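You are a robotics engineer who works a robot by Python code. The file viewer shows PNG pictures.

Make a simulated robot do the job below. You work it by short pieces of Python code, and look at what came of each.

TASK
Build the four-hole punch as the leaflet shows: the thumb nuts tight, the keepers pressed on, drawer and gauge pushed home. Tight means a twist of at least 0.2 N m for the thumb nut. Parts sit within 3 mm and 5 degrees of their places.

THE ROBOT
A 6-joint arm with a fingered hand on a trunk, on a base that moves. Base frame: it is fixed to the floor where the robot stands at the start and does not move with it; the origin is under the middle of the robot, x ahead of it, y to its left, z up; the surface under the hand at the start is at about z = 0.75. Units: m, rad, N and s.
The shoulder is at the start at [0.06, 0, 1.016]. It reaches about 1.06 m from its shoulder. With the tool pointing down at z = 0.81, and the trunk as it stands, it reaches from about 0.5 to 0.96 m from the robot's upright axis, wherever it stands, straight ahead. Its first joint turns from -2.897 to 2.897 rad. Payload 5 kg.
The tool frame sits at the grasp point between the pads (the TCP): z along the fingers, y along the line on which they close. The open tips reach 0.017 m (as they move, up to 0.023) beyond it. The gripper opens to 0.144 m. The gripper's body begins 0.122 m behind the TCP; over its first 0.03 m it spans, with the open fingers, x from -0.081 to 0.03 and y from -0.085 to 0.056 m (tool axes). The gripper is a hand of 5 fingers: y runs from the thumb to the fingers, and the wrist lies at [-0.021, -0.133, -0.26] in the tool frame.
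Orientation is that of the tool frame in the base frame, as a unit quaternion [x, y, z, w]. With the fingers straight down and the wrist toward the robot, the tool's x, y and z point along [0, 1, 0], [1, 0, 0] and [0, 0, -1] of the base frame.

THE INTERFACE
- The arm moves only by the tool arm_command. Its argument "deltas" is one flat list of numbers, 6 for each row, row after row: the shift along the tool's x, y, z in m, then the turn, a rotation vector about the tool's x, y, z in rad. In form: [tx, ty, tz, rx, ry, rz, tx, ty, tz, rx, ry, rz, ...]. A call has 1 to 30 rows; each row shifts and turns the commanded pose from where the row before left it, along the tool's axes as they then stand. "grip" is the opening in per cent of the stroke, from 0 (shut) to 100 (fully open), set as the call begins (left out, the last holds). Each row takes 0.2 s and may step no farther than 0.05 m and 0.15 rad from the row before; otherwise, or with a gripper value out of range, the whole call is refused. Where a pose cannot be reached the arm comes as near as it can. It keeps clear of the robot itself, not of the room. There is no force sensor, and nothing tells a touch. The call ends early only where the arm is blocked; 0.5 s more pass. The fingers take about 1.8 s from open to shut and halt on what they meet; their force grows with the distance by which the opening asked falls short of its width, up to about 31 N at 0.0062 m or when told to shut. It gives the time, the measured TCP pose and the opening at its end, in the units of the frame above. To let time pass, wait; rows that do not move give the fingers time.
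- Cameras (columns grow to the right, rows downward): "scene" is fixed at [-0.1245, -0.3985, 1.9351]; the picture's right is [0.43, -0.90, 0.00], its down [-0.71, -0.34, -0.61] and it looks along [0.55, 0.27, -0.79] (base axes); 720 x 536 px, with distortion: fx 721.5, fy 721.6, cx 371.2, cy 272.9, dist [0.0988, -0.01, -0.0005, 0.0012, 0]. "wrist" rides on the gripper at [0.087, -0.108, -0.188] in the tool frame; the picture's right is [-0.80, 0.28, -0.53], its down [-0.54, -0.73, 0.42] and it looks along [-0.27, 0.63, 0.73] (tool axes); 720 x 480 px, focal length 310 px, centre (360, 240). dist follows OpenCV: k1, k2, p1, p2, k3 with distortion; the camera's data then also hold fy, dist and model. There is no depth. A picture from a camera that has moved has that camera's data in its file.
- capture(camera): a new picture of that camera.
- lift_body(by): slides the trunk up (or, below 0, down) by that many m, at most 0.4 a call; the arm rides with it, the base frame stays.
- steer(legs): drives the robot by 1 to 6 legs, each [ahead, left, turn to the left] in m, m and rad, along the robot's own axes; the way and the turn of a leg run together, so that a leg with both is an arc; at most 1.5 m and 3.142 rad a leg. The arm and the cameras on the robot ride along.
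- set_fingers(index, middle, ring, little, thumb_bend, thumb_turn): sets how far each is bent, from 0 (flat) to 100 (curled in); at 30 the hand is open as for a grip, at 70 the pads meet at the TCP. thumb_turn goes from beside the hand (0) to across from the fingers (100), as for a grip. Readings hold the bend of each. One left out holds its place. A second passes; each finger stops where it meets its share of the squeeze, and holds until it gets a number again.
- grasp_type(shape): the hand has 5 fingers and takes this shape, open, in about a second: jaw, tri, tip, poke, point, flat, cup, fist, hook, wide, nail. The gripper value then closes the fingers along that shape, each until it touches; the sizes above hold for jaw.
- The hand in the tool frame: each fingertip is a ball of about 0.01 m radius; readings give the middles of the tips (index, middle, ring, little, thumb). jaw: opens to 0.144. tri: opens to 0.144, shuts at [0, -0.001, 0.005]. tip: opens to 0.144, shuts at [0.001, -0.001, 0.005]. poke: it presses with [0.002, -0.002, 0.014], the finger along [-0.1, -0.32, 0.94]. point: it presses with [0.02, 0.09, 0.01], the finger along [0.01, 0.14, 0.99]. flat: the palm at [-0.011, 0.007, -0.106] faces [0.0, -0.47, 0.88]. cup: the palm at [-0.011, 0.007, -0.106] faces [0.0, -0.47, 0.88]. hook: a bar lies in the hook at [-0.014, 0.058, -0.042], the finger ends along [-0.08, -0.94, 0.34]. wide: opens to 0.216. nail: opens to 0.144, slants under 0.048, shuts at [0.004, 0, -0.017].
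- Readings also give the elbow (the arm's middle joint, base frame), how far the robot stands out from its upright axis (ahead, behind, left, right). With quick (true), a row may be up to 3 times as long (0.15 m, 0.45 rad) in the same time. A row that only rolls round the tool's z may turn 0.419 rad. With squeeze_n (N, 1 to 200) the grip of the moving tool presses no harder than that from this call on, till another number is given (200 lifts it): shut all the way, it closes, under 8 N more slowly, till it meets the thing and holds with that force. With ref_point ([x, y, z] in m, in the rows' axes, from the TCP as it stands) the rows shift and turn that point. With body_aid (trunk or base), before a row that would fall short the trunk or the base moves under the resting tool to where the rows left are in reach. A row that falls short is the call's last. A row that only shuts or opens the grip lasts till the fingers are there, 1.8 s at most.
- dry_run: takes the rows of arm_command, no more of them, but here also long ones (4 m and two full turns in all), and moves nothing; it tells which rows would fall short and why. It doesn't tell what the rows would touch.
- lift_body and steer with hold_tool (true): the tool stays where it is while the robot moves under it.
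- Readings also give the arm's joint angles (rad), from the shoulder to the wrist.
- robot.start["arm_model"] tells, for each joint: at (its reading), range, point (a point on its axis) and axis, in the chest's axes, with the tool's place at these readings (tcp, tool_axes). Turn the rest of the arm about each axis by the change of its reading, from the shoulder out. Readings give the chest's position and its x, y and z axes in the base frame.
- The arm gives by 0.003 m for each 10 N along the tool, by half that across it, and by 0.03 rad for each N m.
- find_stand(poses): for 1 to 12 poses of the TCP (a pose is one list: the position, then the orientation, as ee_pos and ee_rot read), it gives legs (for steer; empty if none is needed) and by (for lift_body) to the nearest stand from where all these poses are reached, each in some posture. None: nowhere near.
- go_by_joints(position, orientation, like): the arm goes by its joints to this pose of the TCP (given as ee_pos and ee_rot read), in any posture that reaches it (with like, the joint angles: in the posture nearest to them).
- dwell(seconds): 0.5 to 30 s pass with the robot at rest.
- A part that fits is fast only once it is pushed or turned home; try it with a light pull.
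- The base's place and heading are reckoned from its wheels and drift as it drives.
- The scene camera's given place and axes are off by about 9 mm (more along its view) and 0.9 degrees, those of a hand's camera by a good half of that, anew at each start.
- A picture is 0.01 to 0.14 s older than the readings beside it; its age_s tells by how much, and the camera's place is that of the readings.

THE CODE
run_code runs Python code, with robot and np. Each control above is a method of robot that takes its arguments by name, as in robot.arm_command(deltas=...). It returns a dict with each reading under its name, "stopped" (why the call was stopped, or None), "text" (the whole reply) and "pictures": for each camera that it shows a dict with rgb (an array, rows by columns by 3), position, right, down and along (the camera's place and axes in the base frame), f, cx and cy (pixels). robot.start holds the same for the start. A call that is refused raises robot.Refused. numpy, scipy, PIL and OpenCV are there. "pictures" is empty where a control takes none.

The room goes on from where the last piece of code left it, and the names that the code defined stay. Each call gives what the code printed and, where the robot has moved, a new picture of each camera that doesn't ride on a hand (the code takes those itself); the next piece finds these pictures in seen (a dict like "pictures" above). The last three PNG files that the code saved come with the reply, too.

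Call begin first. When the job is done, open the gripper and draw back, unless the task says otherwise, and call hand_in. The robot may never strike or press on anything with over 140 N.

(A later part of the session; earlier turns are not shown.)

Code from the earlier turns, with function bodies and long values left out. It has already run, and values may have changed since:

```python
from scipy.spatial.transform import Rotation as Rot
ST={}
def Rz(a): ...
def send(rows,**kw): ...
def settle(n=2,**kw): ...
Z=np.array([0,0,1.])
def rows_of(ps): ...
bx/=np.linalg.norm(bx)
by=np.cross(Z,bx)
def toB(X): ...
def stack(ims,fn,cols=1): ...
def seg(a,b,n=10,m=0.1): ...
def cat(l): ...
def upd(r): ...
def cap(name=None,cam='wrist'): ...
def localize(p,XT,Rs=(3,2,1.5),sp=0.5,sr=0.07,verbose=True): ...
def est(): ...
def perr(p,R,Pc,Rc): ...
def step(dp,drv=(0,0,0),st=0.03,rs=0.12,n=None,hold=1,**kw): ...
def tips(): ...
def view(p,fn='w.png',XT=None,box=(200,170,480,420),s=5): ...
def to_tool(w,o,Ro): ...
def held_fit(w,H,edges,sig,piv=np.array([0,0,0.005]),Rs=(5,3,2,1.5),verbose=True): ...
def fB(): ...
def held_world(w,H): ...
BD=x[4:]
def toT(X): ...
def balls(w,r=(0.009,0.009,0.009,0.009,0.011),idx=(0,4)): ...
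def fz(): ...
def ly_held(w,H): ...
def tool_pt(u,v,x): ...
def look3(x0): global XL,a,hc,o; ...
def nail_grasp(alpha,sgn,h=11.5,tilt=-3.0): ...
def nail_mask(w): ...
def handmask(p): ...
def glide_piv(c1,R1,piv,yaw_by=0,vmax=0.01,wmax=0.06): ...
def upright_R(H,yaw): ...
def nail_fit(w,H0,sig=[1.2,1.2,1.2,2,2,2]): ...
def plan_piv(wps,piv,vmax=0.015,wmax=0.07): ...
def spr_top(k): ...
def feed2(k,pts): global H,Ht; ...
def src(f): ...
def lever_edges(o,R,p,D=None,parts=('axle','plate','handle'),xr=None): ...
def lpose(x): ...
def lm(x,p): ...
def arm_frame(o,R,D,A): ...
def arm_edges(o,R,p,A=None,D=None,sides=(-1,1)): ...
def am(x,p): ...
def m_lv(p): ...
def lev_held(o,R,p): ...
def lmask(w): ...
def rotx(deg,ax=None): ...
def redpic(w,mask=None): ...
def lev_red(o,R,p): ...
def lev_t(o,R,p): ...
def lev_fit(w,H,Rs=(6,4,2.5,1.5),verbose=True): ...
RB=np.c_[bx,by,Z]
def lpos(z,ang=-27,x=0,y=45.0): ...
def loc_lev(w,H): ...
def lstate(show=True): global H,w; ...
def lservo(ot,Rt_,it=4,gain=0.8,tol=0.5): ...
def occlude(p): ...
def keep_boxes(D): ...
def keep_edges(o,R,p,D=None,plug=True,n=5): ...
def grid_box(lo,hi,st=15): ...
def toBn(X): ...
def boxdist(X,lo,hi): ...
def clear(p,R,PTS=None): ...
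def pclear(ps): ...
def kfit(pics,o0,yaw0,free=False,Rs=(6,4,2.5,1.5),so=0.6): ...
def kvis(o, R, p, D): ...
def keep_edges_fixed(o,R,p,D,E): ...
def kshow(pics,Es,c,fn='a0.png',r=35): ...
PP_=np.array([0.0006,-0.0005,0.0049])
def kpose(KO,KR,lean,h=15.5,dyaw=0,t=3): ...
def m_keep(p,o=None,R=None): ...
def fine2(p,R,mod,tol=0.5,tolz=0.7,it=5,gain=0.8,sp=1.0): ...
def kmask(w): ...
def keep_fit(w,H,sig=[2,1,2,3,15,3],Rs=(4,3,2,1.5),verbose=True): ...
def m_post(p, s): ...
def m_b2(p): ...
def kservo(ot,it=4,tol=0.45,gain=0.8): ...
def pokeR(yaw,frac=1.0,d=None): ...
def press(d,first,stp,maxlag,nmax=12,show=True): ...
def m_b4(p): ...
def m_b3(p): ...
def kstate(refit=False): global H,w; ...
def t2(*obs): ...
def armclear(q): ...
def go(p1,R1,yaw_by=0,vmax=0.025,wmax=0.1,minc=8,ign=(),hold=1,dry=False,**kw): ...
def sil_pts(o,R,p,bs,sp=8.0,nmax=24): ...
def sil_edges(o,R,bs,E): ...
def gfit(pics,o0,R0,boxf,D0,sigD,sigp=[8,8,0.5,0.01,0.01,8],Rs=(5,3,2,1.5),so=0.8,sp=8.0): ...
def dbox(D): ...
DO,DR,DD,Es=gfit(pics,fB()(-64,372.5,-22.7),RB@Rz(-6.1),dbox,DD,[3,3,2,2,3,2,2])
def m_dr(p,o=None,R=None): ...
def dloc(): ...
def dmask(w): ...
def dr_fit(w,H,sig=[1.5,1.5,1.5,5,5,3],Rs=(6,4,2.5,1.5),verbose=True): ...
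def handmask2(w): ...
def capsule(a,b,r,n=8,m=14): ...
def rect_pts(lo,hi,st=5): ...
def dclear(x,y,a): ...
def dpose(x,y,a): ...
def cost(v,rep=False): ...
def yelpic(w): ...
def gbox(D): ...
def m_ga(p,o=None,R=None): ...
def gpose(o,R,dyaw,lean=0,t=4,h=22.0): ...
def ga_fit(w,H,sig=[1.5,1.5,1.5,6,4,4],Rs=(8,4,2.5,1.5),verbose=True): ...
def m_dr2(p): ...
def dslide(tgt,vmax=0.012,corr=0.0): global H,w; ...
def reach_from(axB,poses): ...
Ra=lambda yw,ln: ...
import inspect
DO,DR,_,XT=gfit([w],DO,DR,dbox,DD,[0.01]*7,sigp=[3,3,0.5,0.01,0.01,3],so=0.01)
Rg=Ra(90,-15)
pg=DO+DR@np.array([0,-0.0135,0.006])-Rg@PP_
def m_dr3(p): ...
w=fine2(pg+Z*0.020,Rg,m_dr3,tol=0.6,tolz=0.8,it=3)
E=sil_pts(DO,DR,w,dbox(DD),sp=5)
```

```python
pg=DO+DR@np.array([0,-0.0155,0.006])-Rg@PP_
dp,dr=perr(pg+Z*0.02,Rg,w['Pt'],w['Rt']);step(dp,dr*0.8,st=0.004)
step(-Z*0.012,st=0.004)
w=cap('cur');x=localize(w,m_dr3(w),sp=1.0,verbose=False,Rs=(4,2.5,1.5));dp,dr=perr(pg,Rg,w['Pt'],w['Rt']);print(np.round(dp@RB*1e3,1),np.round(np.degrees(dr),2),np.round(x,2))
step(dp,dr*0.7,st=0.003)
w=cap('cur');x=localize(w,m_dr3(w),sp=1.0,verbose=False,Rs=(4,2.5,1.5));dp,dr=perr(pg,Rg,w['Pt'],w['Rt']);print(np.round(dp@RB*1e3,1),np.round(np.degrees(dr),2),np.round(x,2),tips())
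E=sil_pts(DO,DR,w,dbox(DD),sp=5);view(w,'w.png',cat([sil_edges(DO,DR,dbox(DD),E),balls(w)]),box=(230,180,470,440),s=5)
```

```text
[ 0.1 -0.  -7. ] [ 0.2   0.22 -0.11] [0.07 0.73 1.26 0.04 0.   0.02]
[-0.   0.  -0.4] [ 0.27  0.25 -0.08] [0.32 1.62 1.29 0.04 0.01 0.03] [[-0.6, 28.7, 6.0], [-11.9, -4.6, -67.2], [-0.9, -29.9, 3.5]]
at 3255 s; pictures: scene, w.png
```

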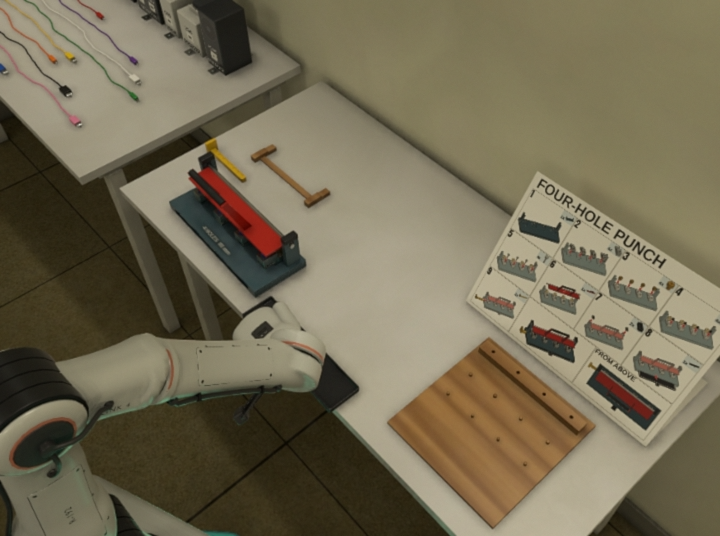

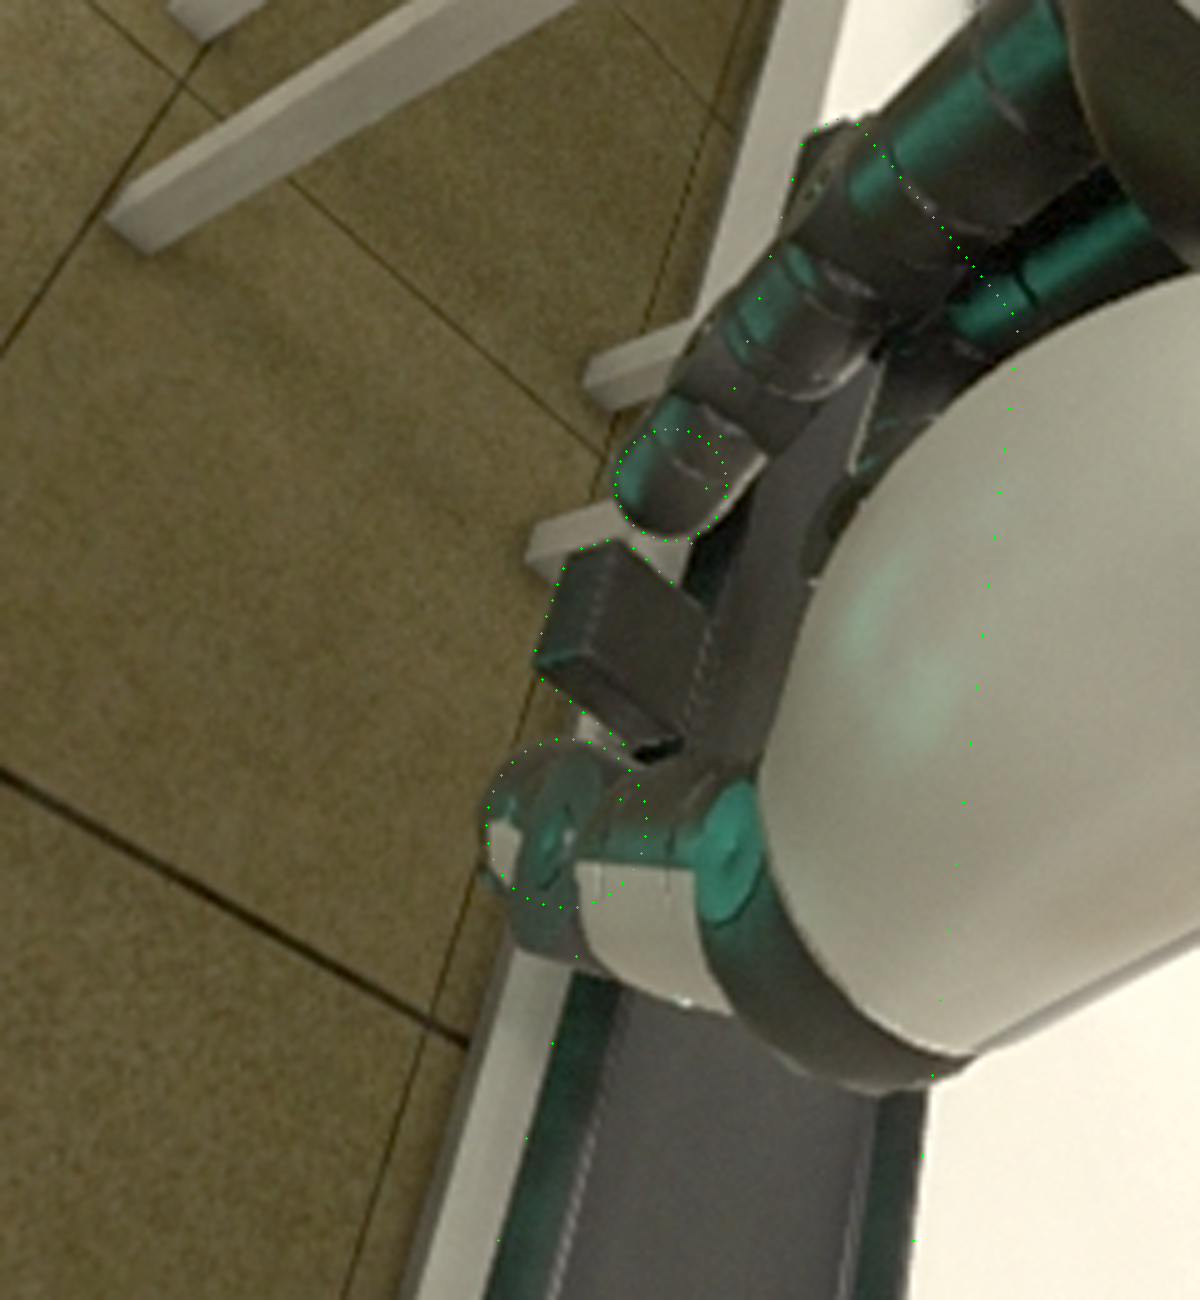

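```python
HD0=to_tool(w,DO,DR);H=HD0
def dr_fit(w,H,sig=[1.5,1.5,1.5,5,5,3],Rs=(6,4,2.5,1.5),verbose=True):
    q=dict(w);q['mask']=kmask(w)
    for Rr in(Rs[:2],Rs[2:]):
        o,R=held_world(w,H);E=sil_pts(o,R,w,dbox(DD),sp=4,nmax=50)
        H,XT=held_fit(q,H,lambda o,R,p:sil_edges(o,R,dbox(DD),E),sig,Rs=Rr,verbose=False)
    if verbose:
        c=np.array([0,-0.0155,0.006]);p0=HD0[0]+HD0[1]@c;p1=H[0]+H[1]@c;o,R=held_world(w,H)
        print('in hand: shift',np.round((p1-p0)@HD0[1]*1e3,1),'turn',np.round(np.degrees(Rot.from_matrix(HD0[1].T@H[1]).as_rotvec()),2),'w',ST['gripper_width'],'t',ST['t'],'| o',np.round(toB(o),1),np.round(np.degrees(Rot.from_matrix(RB.T@R).as_rotvec()),2))
    return H,XT
settle(5,grip=0,squeeze_n=5);settle(3);print(tips())
w=cap('cur');H,XT=dr_fit(w,H)
view(w,'w.png',cat([XT,balls(w)]),box=(230,180,470,480),s=4)
```

```text
[[1.5, 15.8, 6.3], [-12.0, -3.9, -80.1], [-0.1, -22.4, 4.3]]
in hand: shift [ 2.3 -0.9  0.8] turn [-0.25 -0.39  0.2 ] w 0.0144 t 3257.6 | o [ 328.9 -105.5  -22.8] [-0.22 -0.42  0.53]
at 3258 s; pictures: scene, w.png
```

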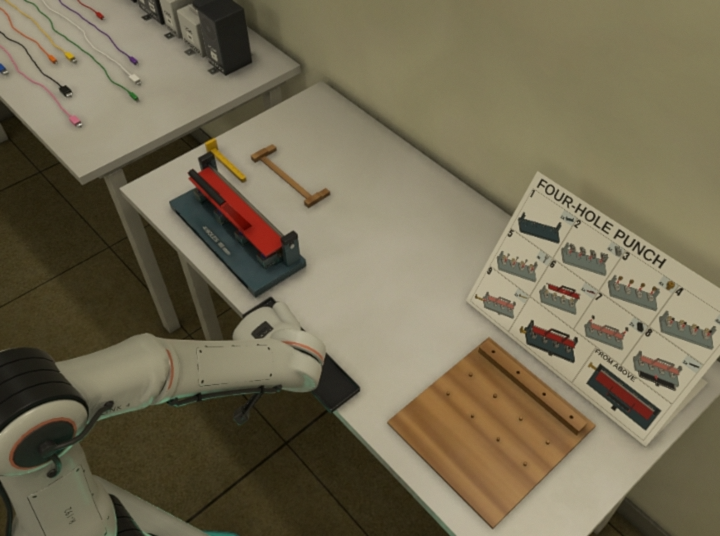

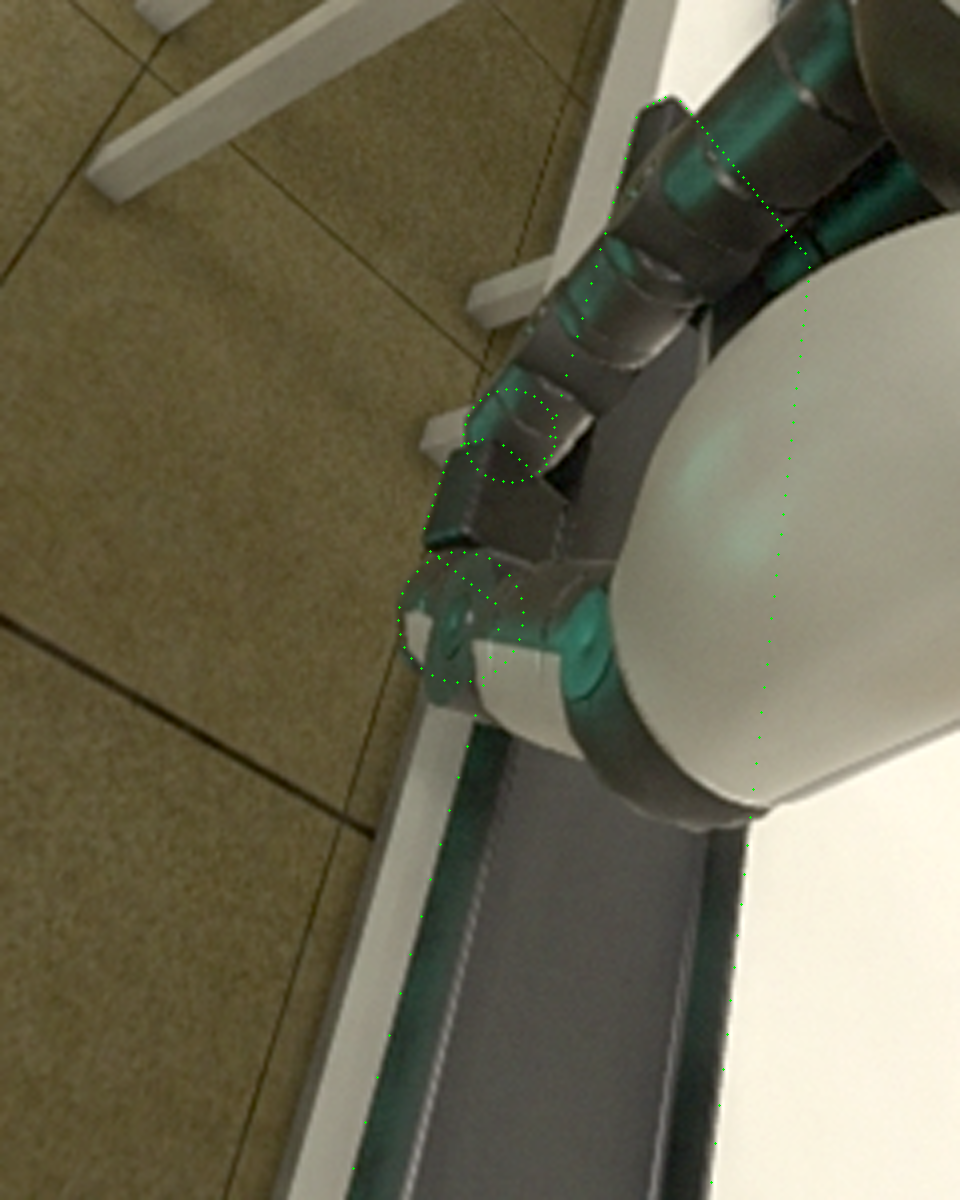

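```python
settle(3,squeeze_n=10);print(tips())
w=cap('cur');H,XT=dr_fit(w,H)
step(-by*0.012,st=0.003)
w=cap('cur');H,XT=dr_fit(w,H);print(tips())
view(w,'w.png',cat([XT,balls(w)]),box=(230,150,470,480),s=4)
```

```text
[[1.5, 15.8, 6.3], [-12.4, -3.7, -82.1], [-0.1, -22.4, 4.3]]
in hand: shift [ 3.6 -2.2  2.5] turn [-0.9  -0.75 -0.08] w 0.0133 t 3258.3 | o [ 330.1 -106.8  -21.1] [-0.88 -0.73  0.2 ]
in hand: shift [ 4.3 -3.   3.6] turn [-0.66 -0.86 -0.  ] w 0.0134 t 3259.7 | o [ 329.9 -119.6  -20.6] [-0.97 -0.91  0.35]
[[1.5, 15.8, 6.3], [-12.2, -4.4, -83.1], [-0.1, -22.4, 4.3]]
at 3260 s; pictures: scene, w.png
```

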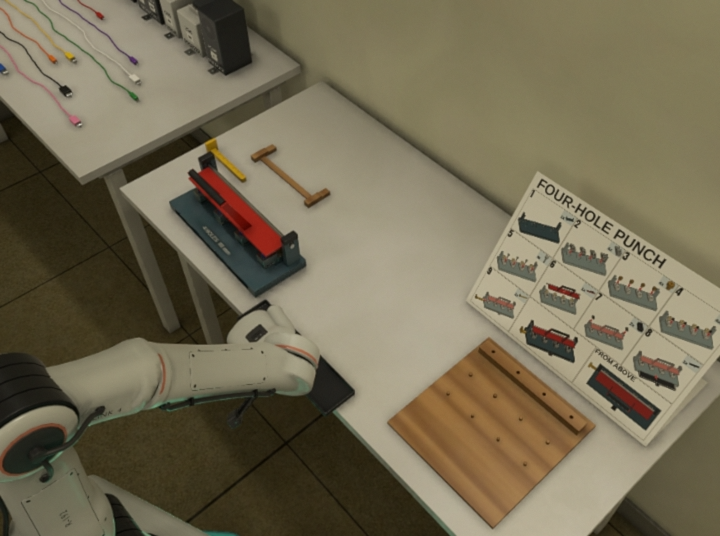

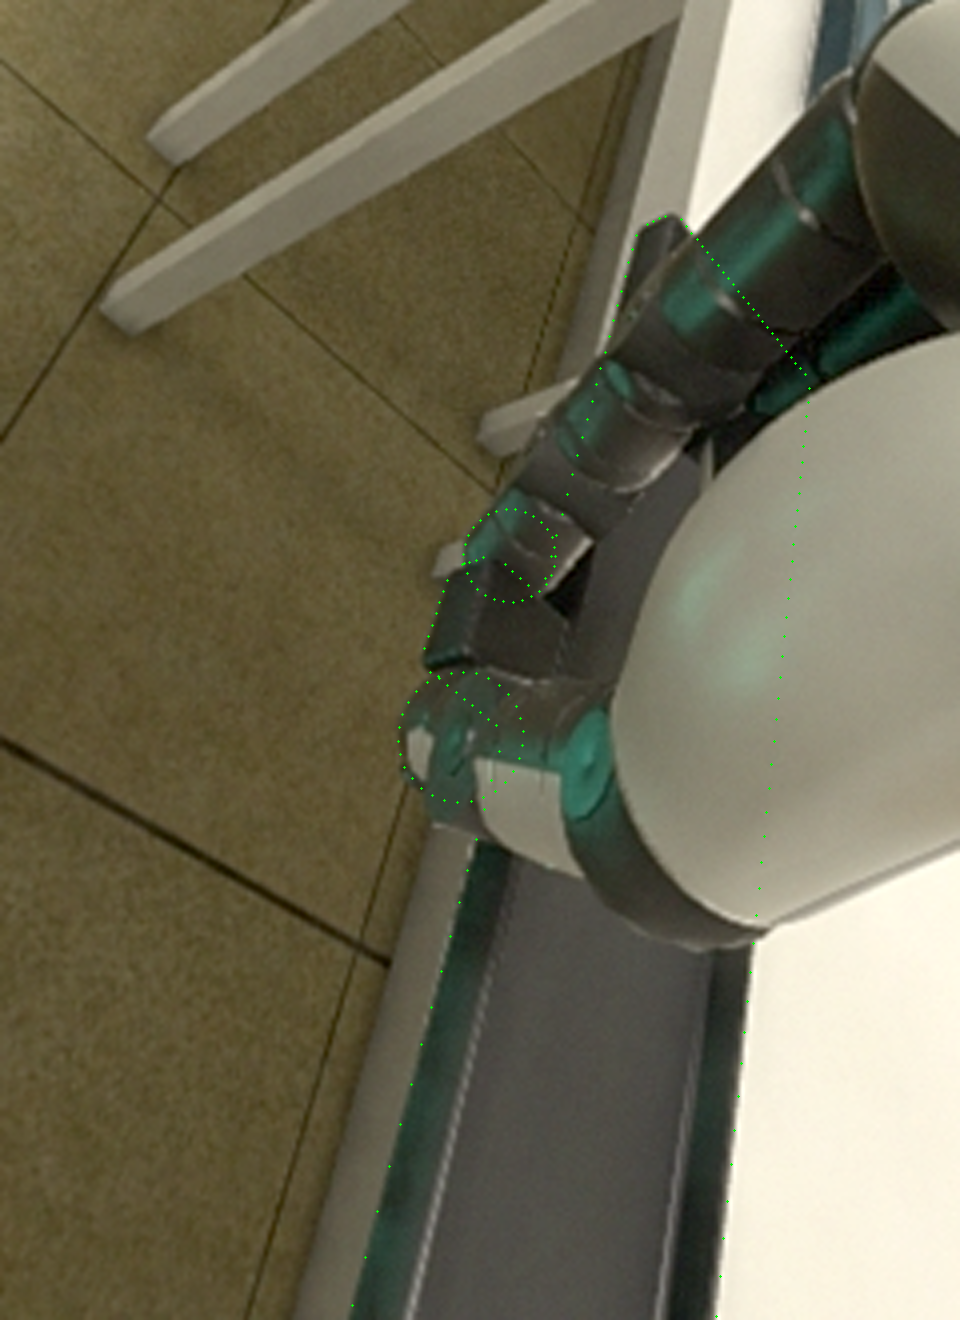

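```python
H1=(HD0[0]+HD0[1]@np.array([0.0025,0,0]),HD0[1])
def dfit(w,sig=[0.6,0.6,0.6,4,3,3]):
    global H
    q=dict(w);q['mask']=kmask(w)
    o,R=held_world(w,H);E=sil_pts(o,R,w,dbox(DD),sp=4,nmax=50)
    piv=H1[0]+H1[1]@np.array([0,-0.0155,0.006])
    Hs=(piv+H[1]@H1[1].T@(H1[0]-piv),H[1])
    H,XT=held_fit(q,Hs,lambda o,R,p:sil_edges(o,R,dbox(DD),E),sig,piv=piv,Rs=(4,2.5,1.5),verbose=False)
    c=np.array([0,-0.0155,0.006]);p1=H[0]+H[1]@c;o,R=held_world(w,H)
    print('in hand: shift',np.round((p1-piv)@H1[1]*1e3,1),'turn',np.round(np.degrees(Rot.from_matrix(H1[1].T@H[1]).as_rotvec()),2),'w',ST['gripper_width'],'t',ST['t'],'| o',np.round(toB(o),1),np.round(np.degrees(Rot.from_matrix(RB.T@R).as_rotvec()),2))
    print('   nose corners',np.round([toB(o+R@np.array([s*0.1391,0.0696,0])) for s in(-1,1)],1).tolist())
    return XT
H=H1;w=cap('cur');XT=dfit(w)
print(toB(w['Pt']+w['Rt']@PP_),'pinch z wanted',toB(pg+Rg@PP_)[2]-1.3)
view(w,'w.png',cat([XT,balls(w)]),box=(230,100,520,480),s=3)
```

```text
in hand: shift [-0.4 -0.3  0.1] turn [ 0.57 -0.18  0.59] w 0.0134 t 3259.7 | o [ 327.4 -116.8  -23.8] [ 0.25 -0.23  0.94]
   nose corners [[187.1, -49.5, -24.0], [465.3, -44.9, -22.9]]
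[ 325.5447 -132.0474  -17.6135] pinch z wanted -17.545845990855103
at 3260 s; pictures: w.png
```

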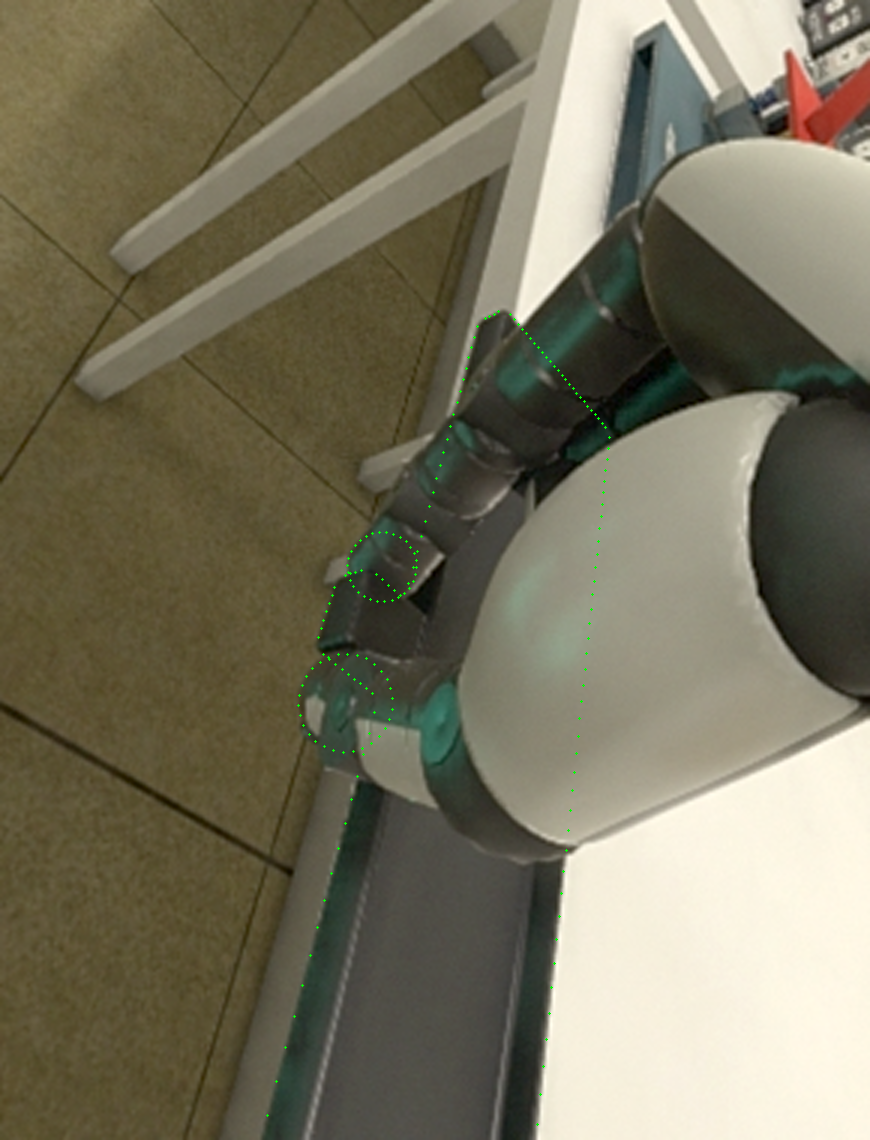

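```python
ZP=-17.6;RG0=est()[1].copy()
def dmove(x,y,yaw,pitch=None,zp=None,vmax=0.012,off=np.zeros(3)):
    p0,R0=est();o,R=p0+R0@H[0]+off,R0@H[1];a0=np.degrees(np.arctan2((RB.T@R)[1,0],(RB.T@R)[0,0]))
    c=np.array([0,-0.0155,0.006]);piv=H[0]+H[1]@c
    R1=Rz(yaw-a0)@R0
    # keep hand tilt at the grasp value
    ya=Rot.from_matrix(R1@RG0.T).as_rotvec()[2];R1=Rz(np.degrees(ya))@RG0
    if pitch: R1=Rot.from_rotvec(bx*np.radians(pitch)).as_matrix()@R1
    c1=fB()(x,y,0)+Rz(yaw)@RB@c-off;c1[2]=fB()(0,0,ZP if zp is None else zp)[2]
    ps,info,qs=plan_piv([(c1,R1)],piv,vmax=vmax,wmax=0.03);pc=pclear(ps);pc['arm']=round(min(armclear(q) for q in qs))
    print(info,pc,np.round(qs[-1],2));assert 'err 0.000' in info and pc['handle']>10 and pc['arm']>10 and np.abs(np.diff(qs,axis=0)).max()<0.2
    send(rows_of(ps)+[np.zeros(6)])
dmove(327.4,-136,0.0,vmax=0.006)
w=cap('cur');XT=dfit(w);print(tips())
w2=cap('cur2');x=localize(w2,m_b3(w2),sp=1.0);print(np.round(x,2),np.round(x[:3]@RB,1))
view(w2,'w.png',cat([XT,m_b3(w2)]),box=(280,90,520,330),s=5)
```

```text
n 7 err 0.0000 dq 0.02 minq5 0.95 {'wall': 570, 'leaf': 347, 'stand': 342, 'handle': 215, 'table': -10, 'arm': 154} [ 0.35 -0.1   0.    2.46  0.83  0.95 -2.64]
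in hand: shift [-0.4 -0.3  0.1] turn [-0.22 -0.33  0.3 ] w 0.0134 t 3261.2 | o [ 327.5 -136.9  -22.6] [-0.51 -0.28 -0.41]
   nose corners [[188.9, -66.3, -23.9], [467.1, -68.3, -22.5]]
[[1.5, 15.8, 6.3], [-12.2, -4.4, -83.1], [-0.1, -22.4, 4.3]]
[ 0.42 -0.23  0.47  0.01 -0.01 -0.02] sd [0.75 0.83 0.54 0.06 0.07 0.06] n 30 med 0.06
[ 0.42 -0.23  0.47  0.01 -0.01 -0.02] [0.  0.5 0.5]
at 3261 s; pictures: scene, w.png
```

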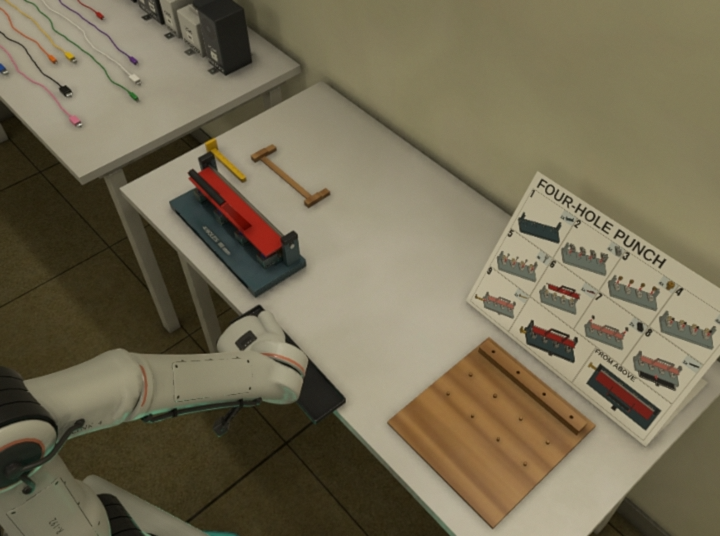

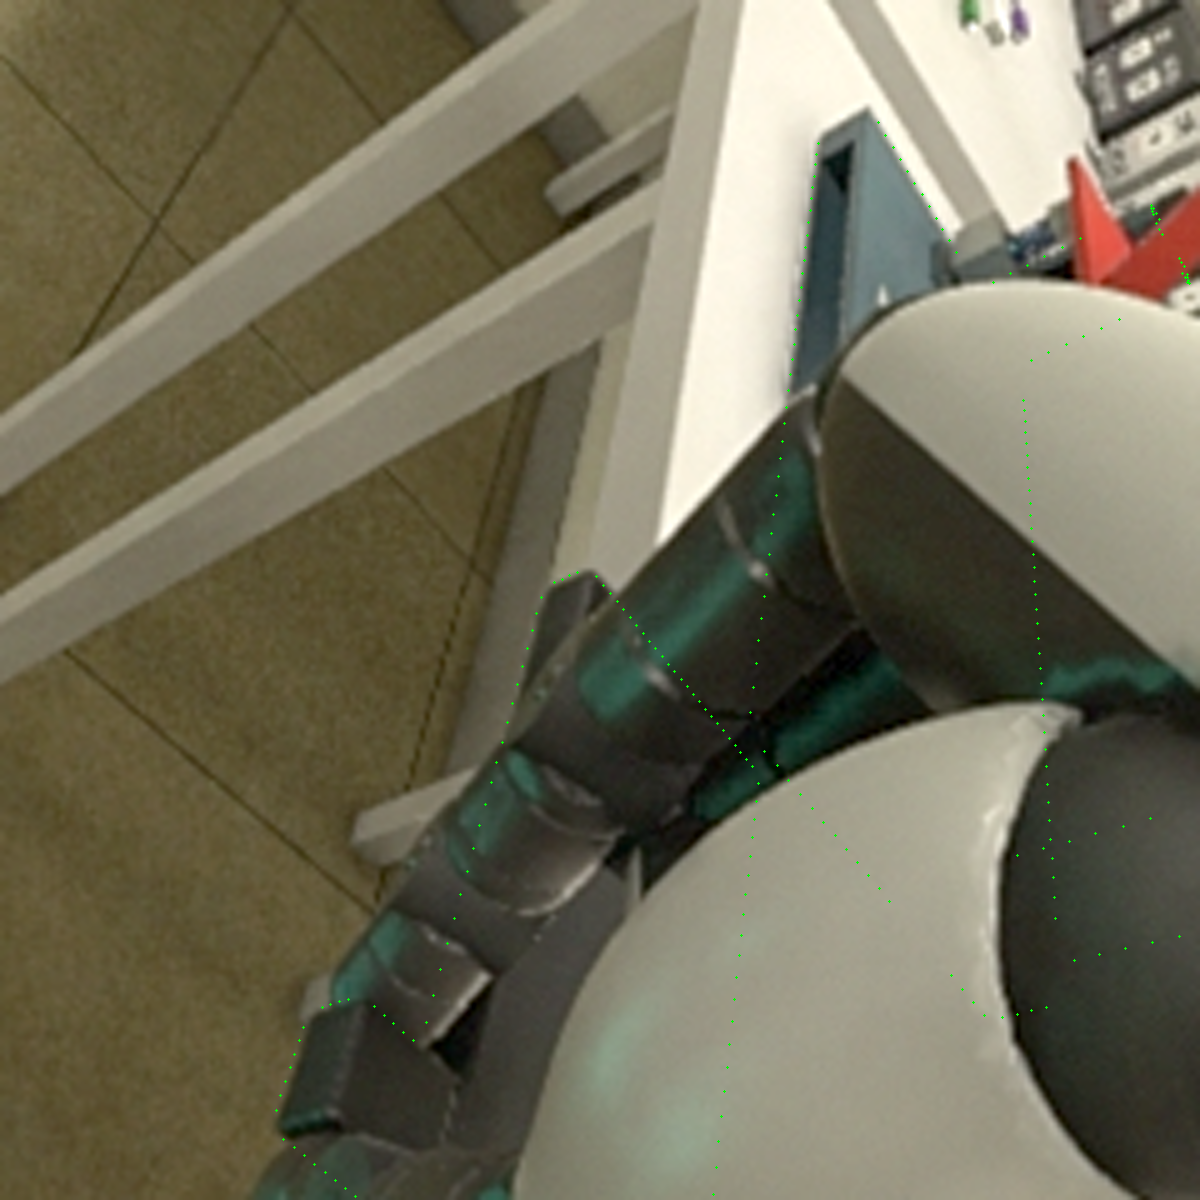

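```python
dmove(260,-136,0.0,vmax=0.012)
w=cap('cur');XT=dfit(w);print(tips())
dmove(150,-136,0.0,vmax=0.015)
w=cap('cur');XT=dfit(w);print(tips())
w2=cap('cur2');x=localize(w2,m_b3(w2),sp=1.0);print(np.round(x,2),np.round(x[:3]@RB,1))
view(w2,'w.png',cat([XT,m_b3(w2)]),box=(280,100,640,480),s=3)
```

```text
n 10 err 0.0000 dq 0.04 minq5 0.80 {'wall': 589, 'leaf': 368, 'stand': 363, 'handle': 155, 'table': -9, 'arm': 161} [ 0.14 -0.07  0.    2.43  0.94  0.8  -2.5 ]
in hand: shift [-0.5 -0.3  0.2] turn [1.51 0.03 0.1 ] w 0.0134 t 3263.3 | o [ 260.4 -136.1  -24.3] [ 1.   -0.2  -0.19]
   nose corners [[121.5, -66.0, -23.6], [399.7, -66.9, -22.6]]
[[1.5, 15.8, 6.3], [-12.2, -4.4, -83.1], [-0.1, -22.4, 4.3]]
n 13 err 0.0000 dq 0.04 minq5 0.59 {'wall': 589, 'leaf': 381, 'stand': 377, 'handle': 63, 'table': -10, 'arm': 122} [-0.14  0.04  0.    2.3   1.07  0.59 -2.29]
in hand: shift [-0.1 -0.3 -0.2] turn [-0.01  0.01 -0.7 ] w 0.0134 t 3266.2 | o [ 150.9 -136.6  -23.2] [-0.25  0.   -1.06]
   nose corners [[13.1, -64.4, -23.5], [291.3, -69.6, -23.5]]
[[1.5, 15.8, 6.3], [-12.2, -4.4, -83.1], [1.1, -21.8, 4.5]]
[ 0.02 -0.55  0.83 -0.   -0.   -0.04] sd [0.89 0.27 0.48 0.07 0.07 0.06] n 30 med 0.13
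[ 0.02 -0.55  0.83 -0.   -0.   -0.04] [0.5 0.2 0.8]
at 3266 s; pictures: scene, w.png
```

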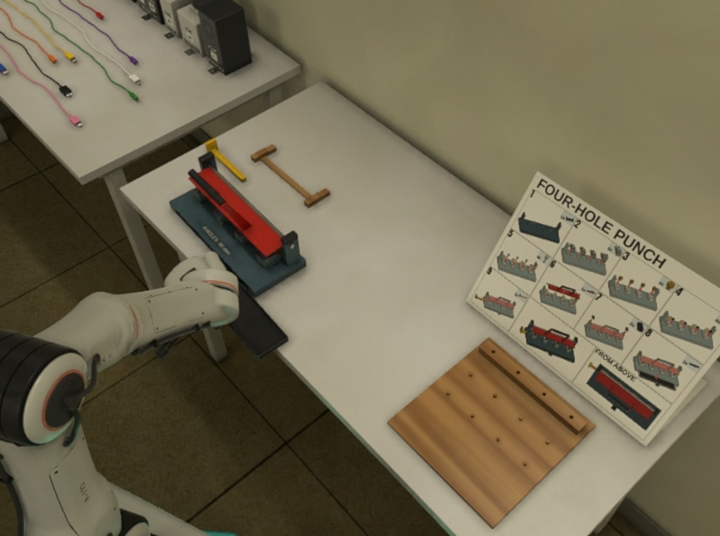

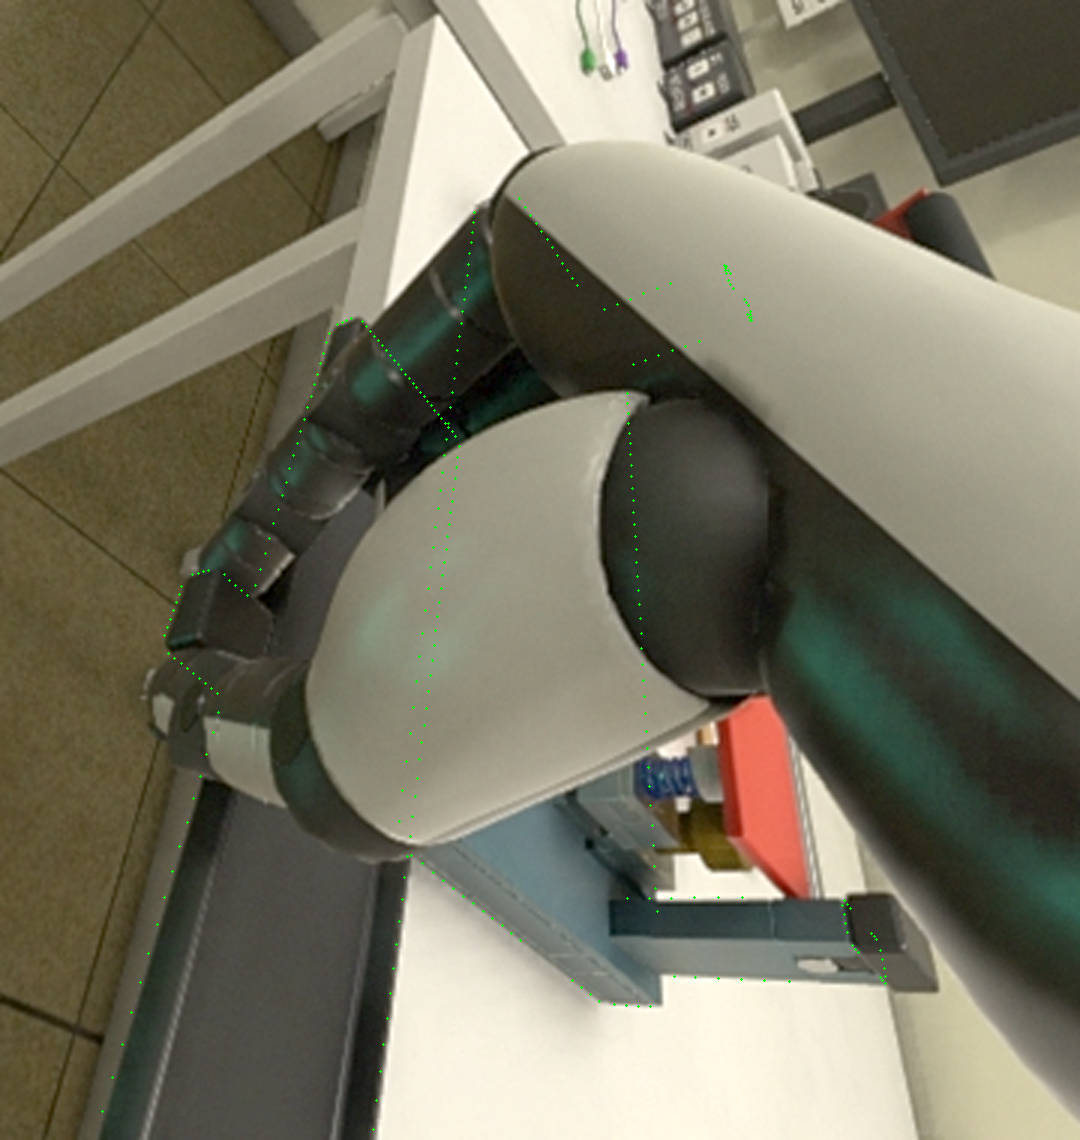

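```python
dmove(70,-136,0.0,vmax=0.012)
w=cap('cur');XT=dfit(w);print(tips())
dmove(0,-136,0.0,vmax=0.012)
w=cap('cur');x=localize(w,m_b3(w),sp=1.0);print(np.round(x,2),np.round(x[:3]@RB,1));XT=dfit(w);print(tips())
view(w,'w.png',cat([XT,m_b3(w)]),box=(280,100,640,480),s=3)
view(w,'w2.png',None,box=(300,360,560,480),s=7)
```

```text
n 12 err 0.0000 dq 0.02 minq5 0.48 {'wall': 588, 'leaf': 429, 'stand': 426, 'handle': 52, 'table': -9, 'arm': 99} [-0.3   0.16  0.    2.15  1.07  0.48 -2.12]
in hand: shift [-0.   0.   0.2] turn [-0.33 -0.11  1.03] w 0.013 t 3268.7 | o [  68.2 -135.9  -24.1] [-0.78 -0.18  2.1 ]
   nose corners [[-73.4, -71.4, -25.4], [204.6, -61.2, -24.7]]
[[1.5, 15.8, 6.3], [-12.2, -4.4, -83.1], [0.2, -21.3, 5.4]]
n 11 err 0.0000 dq 0.04 minq5 0.38 {'wall': 587, 'leaf': 477, 'stand': 473, 'handle': 51, 'table': -10, 'arm': 90} [-0.42  0.27  0.    2.01  0.98  0.38 -1.87]
[ 0.15 -0.06  0.4  -0.   -0.01 -0.  ] sd [0.95 0.99 0.46 0.07 0.07 0.07] n 6 med 0.11
[ 0.15 -0.06  0.4  -0.   -0.01 -0.  ] [0.  0.2 0.4]
in hand: shift [-0.3 -0.2  0. ] turn [ 0.34 -0.    0.67] w 0.0137 t 3271.2 | o [   0.9 -136.9  -22.9] [ 0.26 -0.27 -0.39]
   nose corners [[-137.7, -66.4, -23.2], [140.5, -68.3, -21.9]]
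[[1.5, 15.8, 6.3], [-12.2, -4.4, -83.1], [-0.1, -22.5, 3.6]]
at 3271 s; pictures: scene, w.png, w2.png
```

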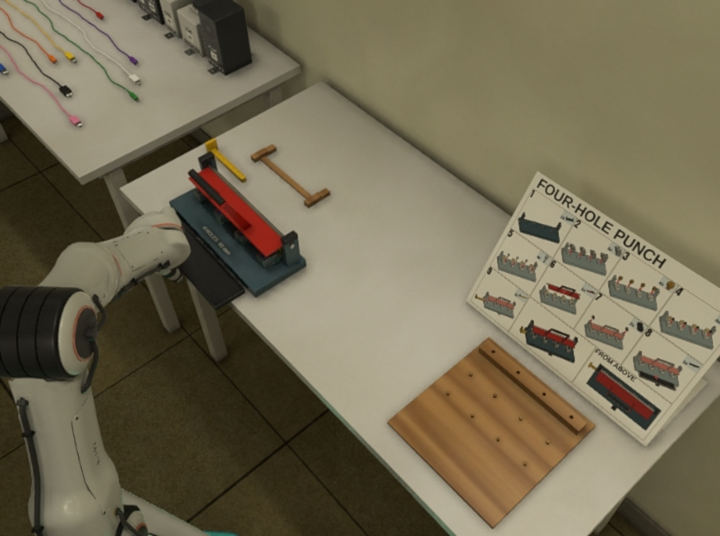

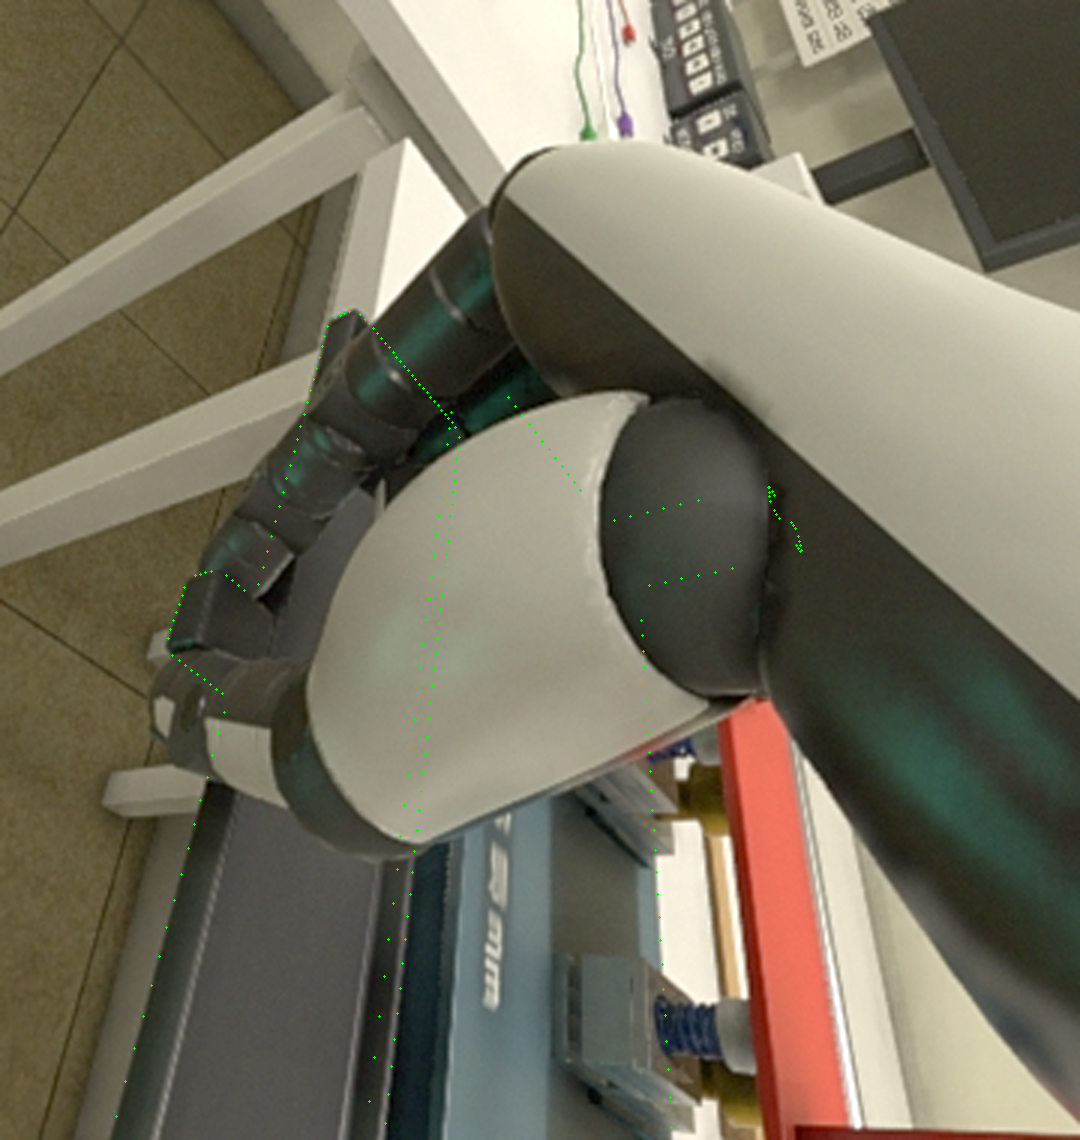

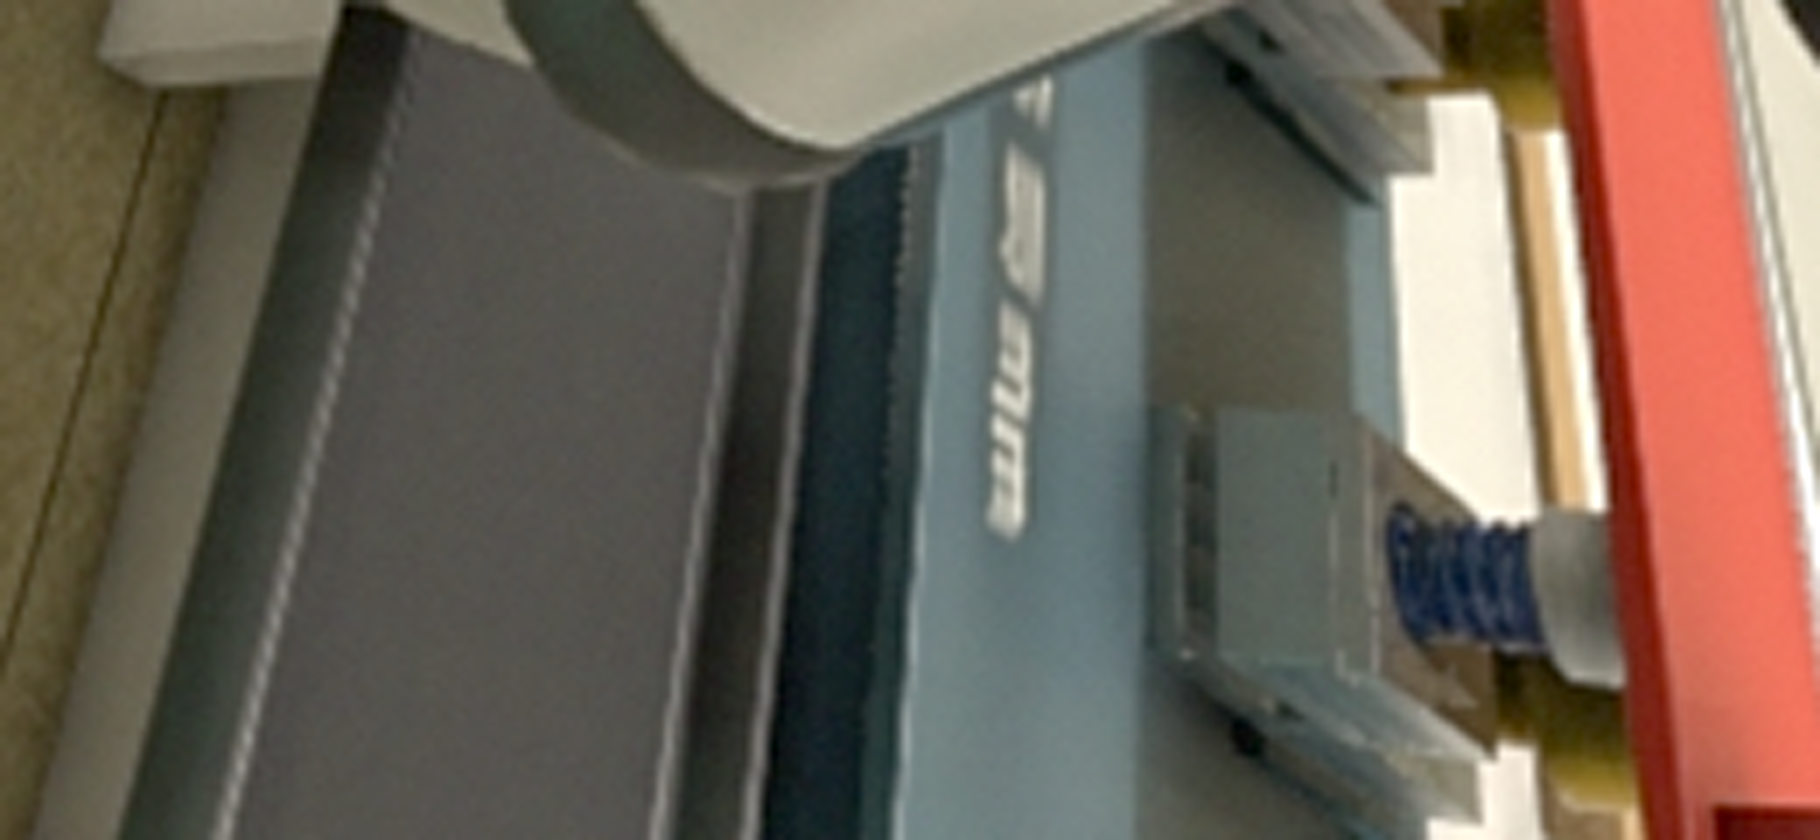

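```python
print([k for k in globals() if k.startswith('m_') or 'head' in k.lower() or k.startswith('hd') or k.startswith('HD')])
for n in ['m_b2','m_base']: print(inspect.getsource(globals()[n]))
print(BD)
s=cap('sc','scene');o,R=held_world(w,H)
f=fB();XS=cat([seg(f(-165,-60,0.5),f(165,-60,0.5),30),seg(f(165,-60,0.5),f(165,70,0.5),12),seg(f(165,-60,0.5),f(165,-60,-22),4),seg(f(141,-60,-5.5),f(141,-60,-19.5),4),sil_edges(o,R,dbox(DD),sil_pts(o,R,s,dbox(DD)))])
a=view(s,'x.png',None,box=(195,245,285,320),s=10);b=view(s,'x.png',XS,box=(195,245,285,320),s=10);stack([a,b],'s.png',2)
```

```text
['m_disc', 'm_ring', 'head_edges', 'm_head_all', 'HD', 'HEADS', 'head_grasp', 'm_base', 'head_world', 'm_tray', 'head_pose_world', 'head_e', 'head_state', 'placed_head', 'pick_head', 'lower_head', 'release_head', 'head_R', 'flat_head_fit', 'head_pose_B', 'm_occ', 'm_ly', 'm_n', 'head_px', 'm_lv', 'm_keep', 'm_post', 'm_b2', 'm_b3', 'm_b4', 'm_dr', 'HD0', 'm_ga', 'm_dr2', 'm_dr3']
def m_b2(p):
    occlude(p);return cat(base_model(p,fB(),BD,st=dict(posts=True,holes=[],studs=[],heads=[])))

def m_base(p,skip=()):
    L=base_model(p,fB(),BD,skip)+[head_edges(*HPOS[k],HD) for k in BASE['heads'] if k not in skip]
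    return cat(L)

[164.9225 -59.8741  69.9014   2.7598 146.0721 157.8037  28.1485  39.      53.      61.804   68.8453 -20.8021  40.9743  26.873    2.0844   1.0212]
at 3271 s; pictures: x.png, s.png
```

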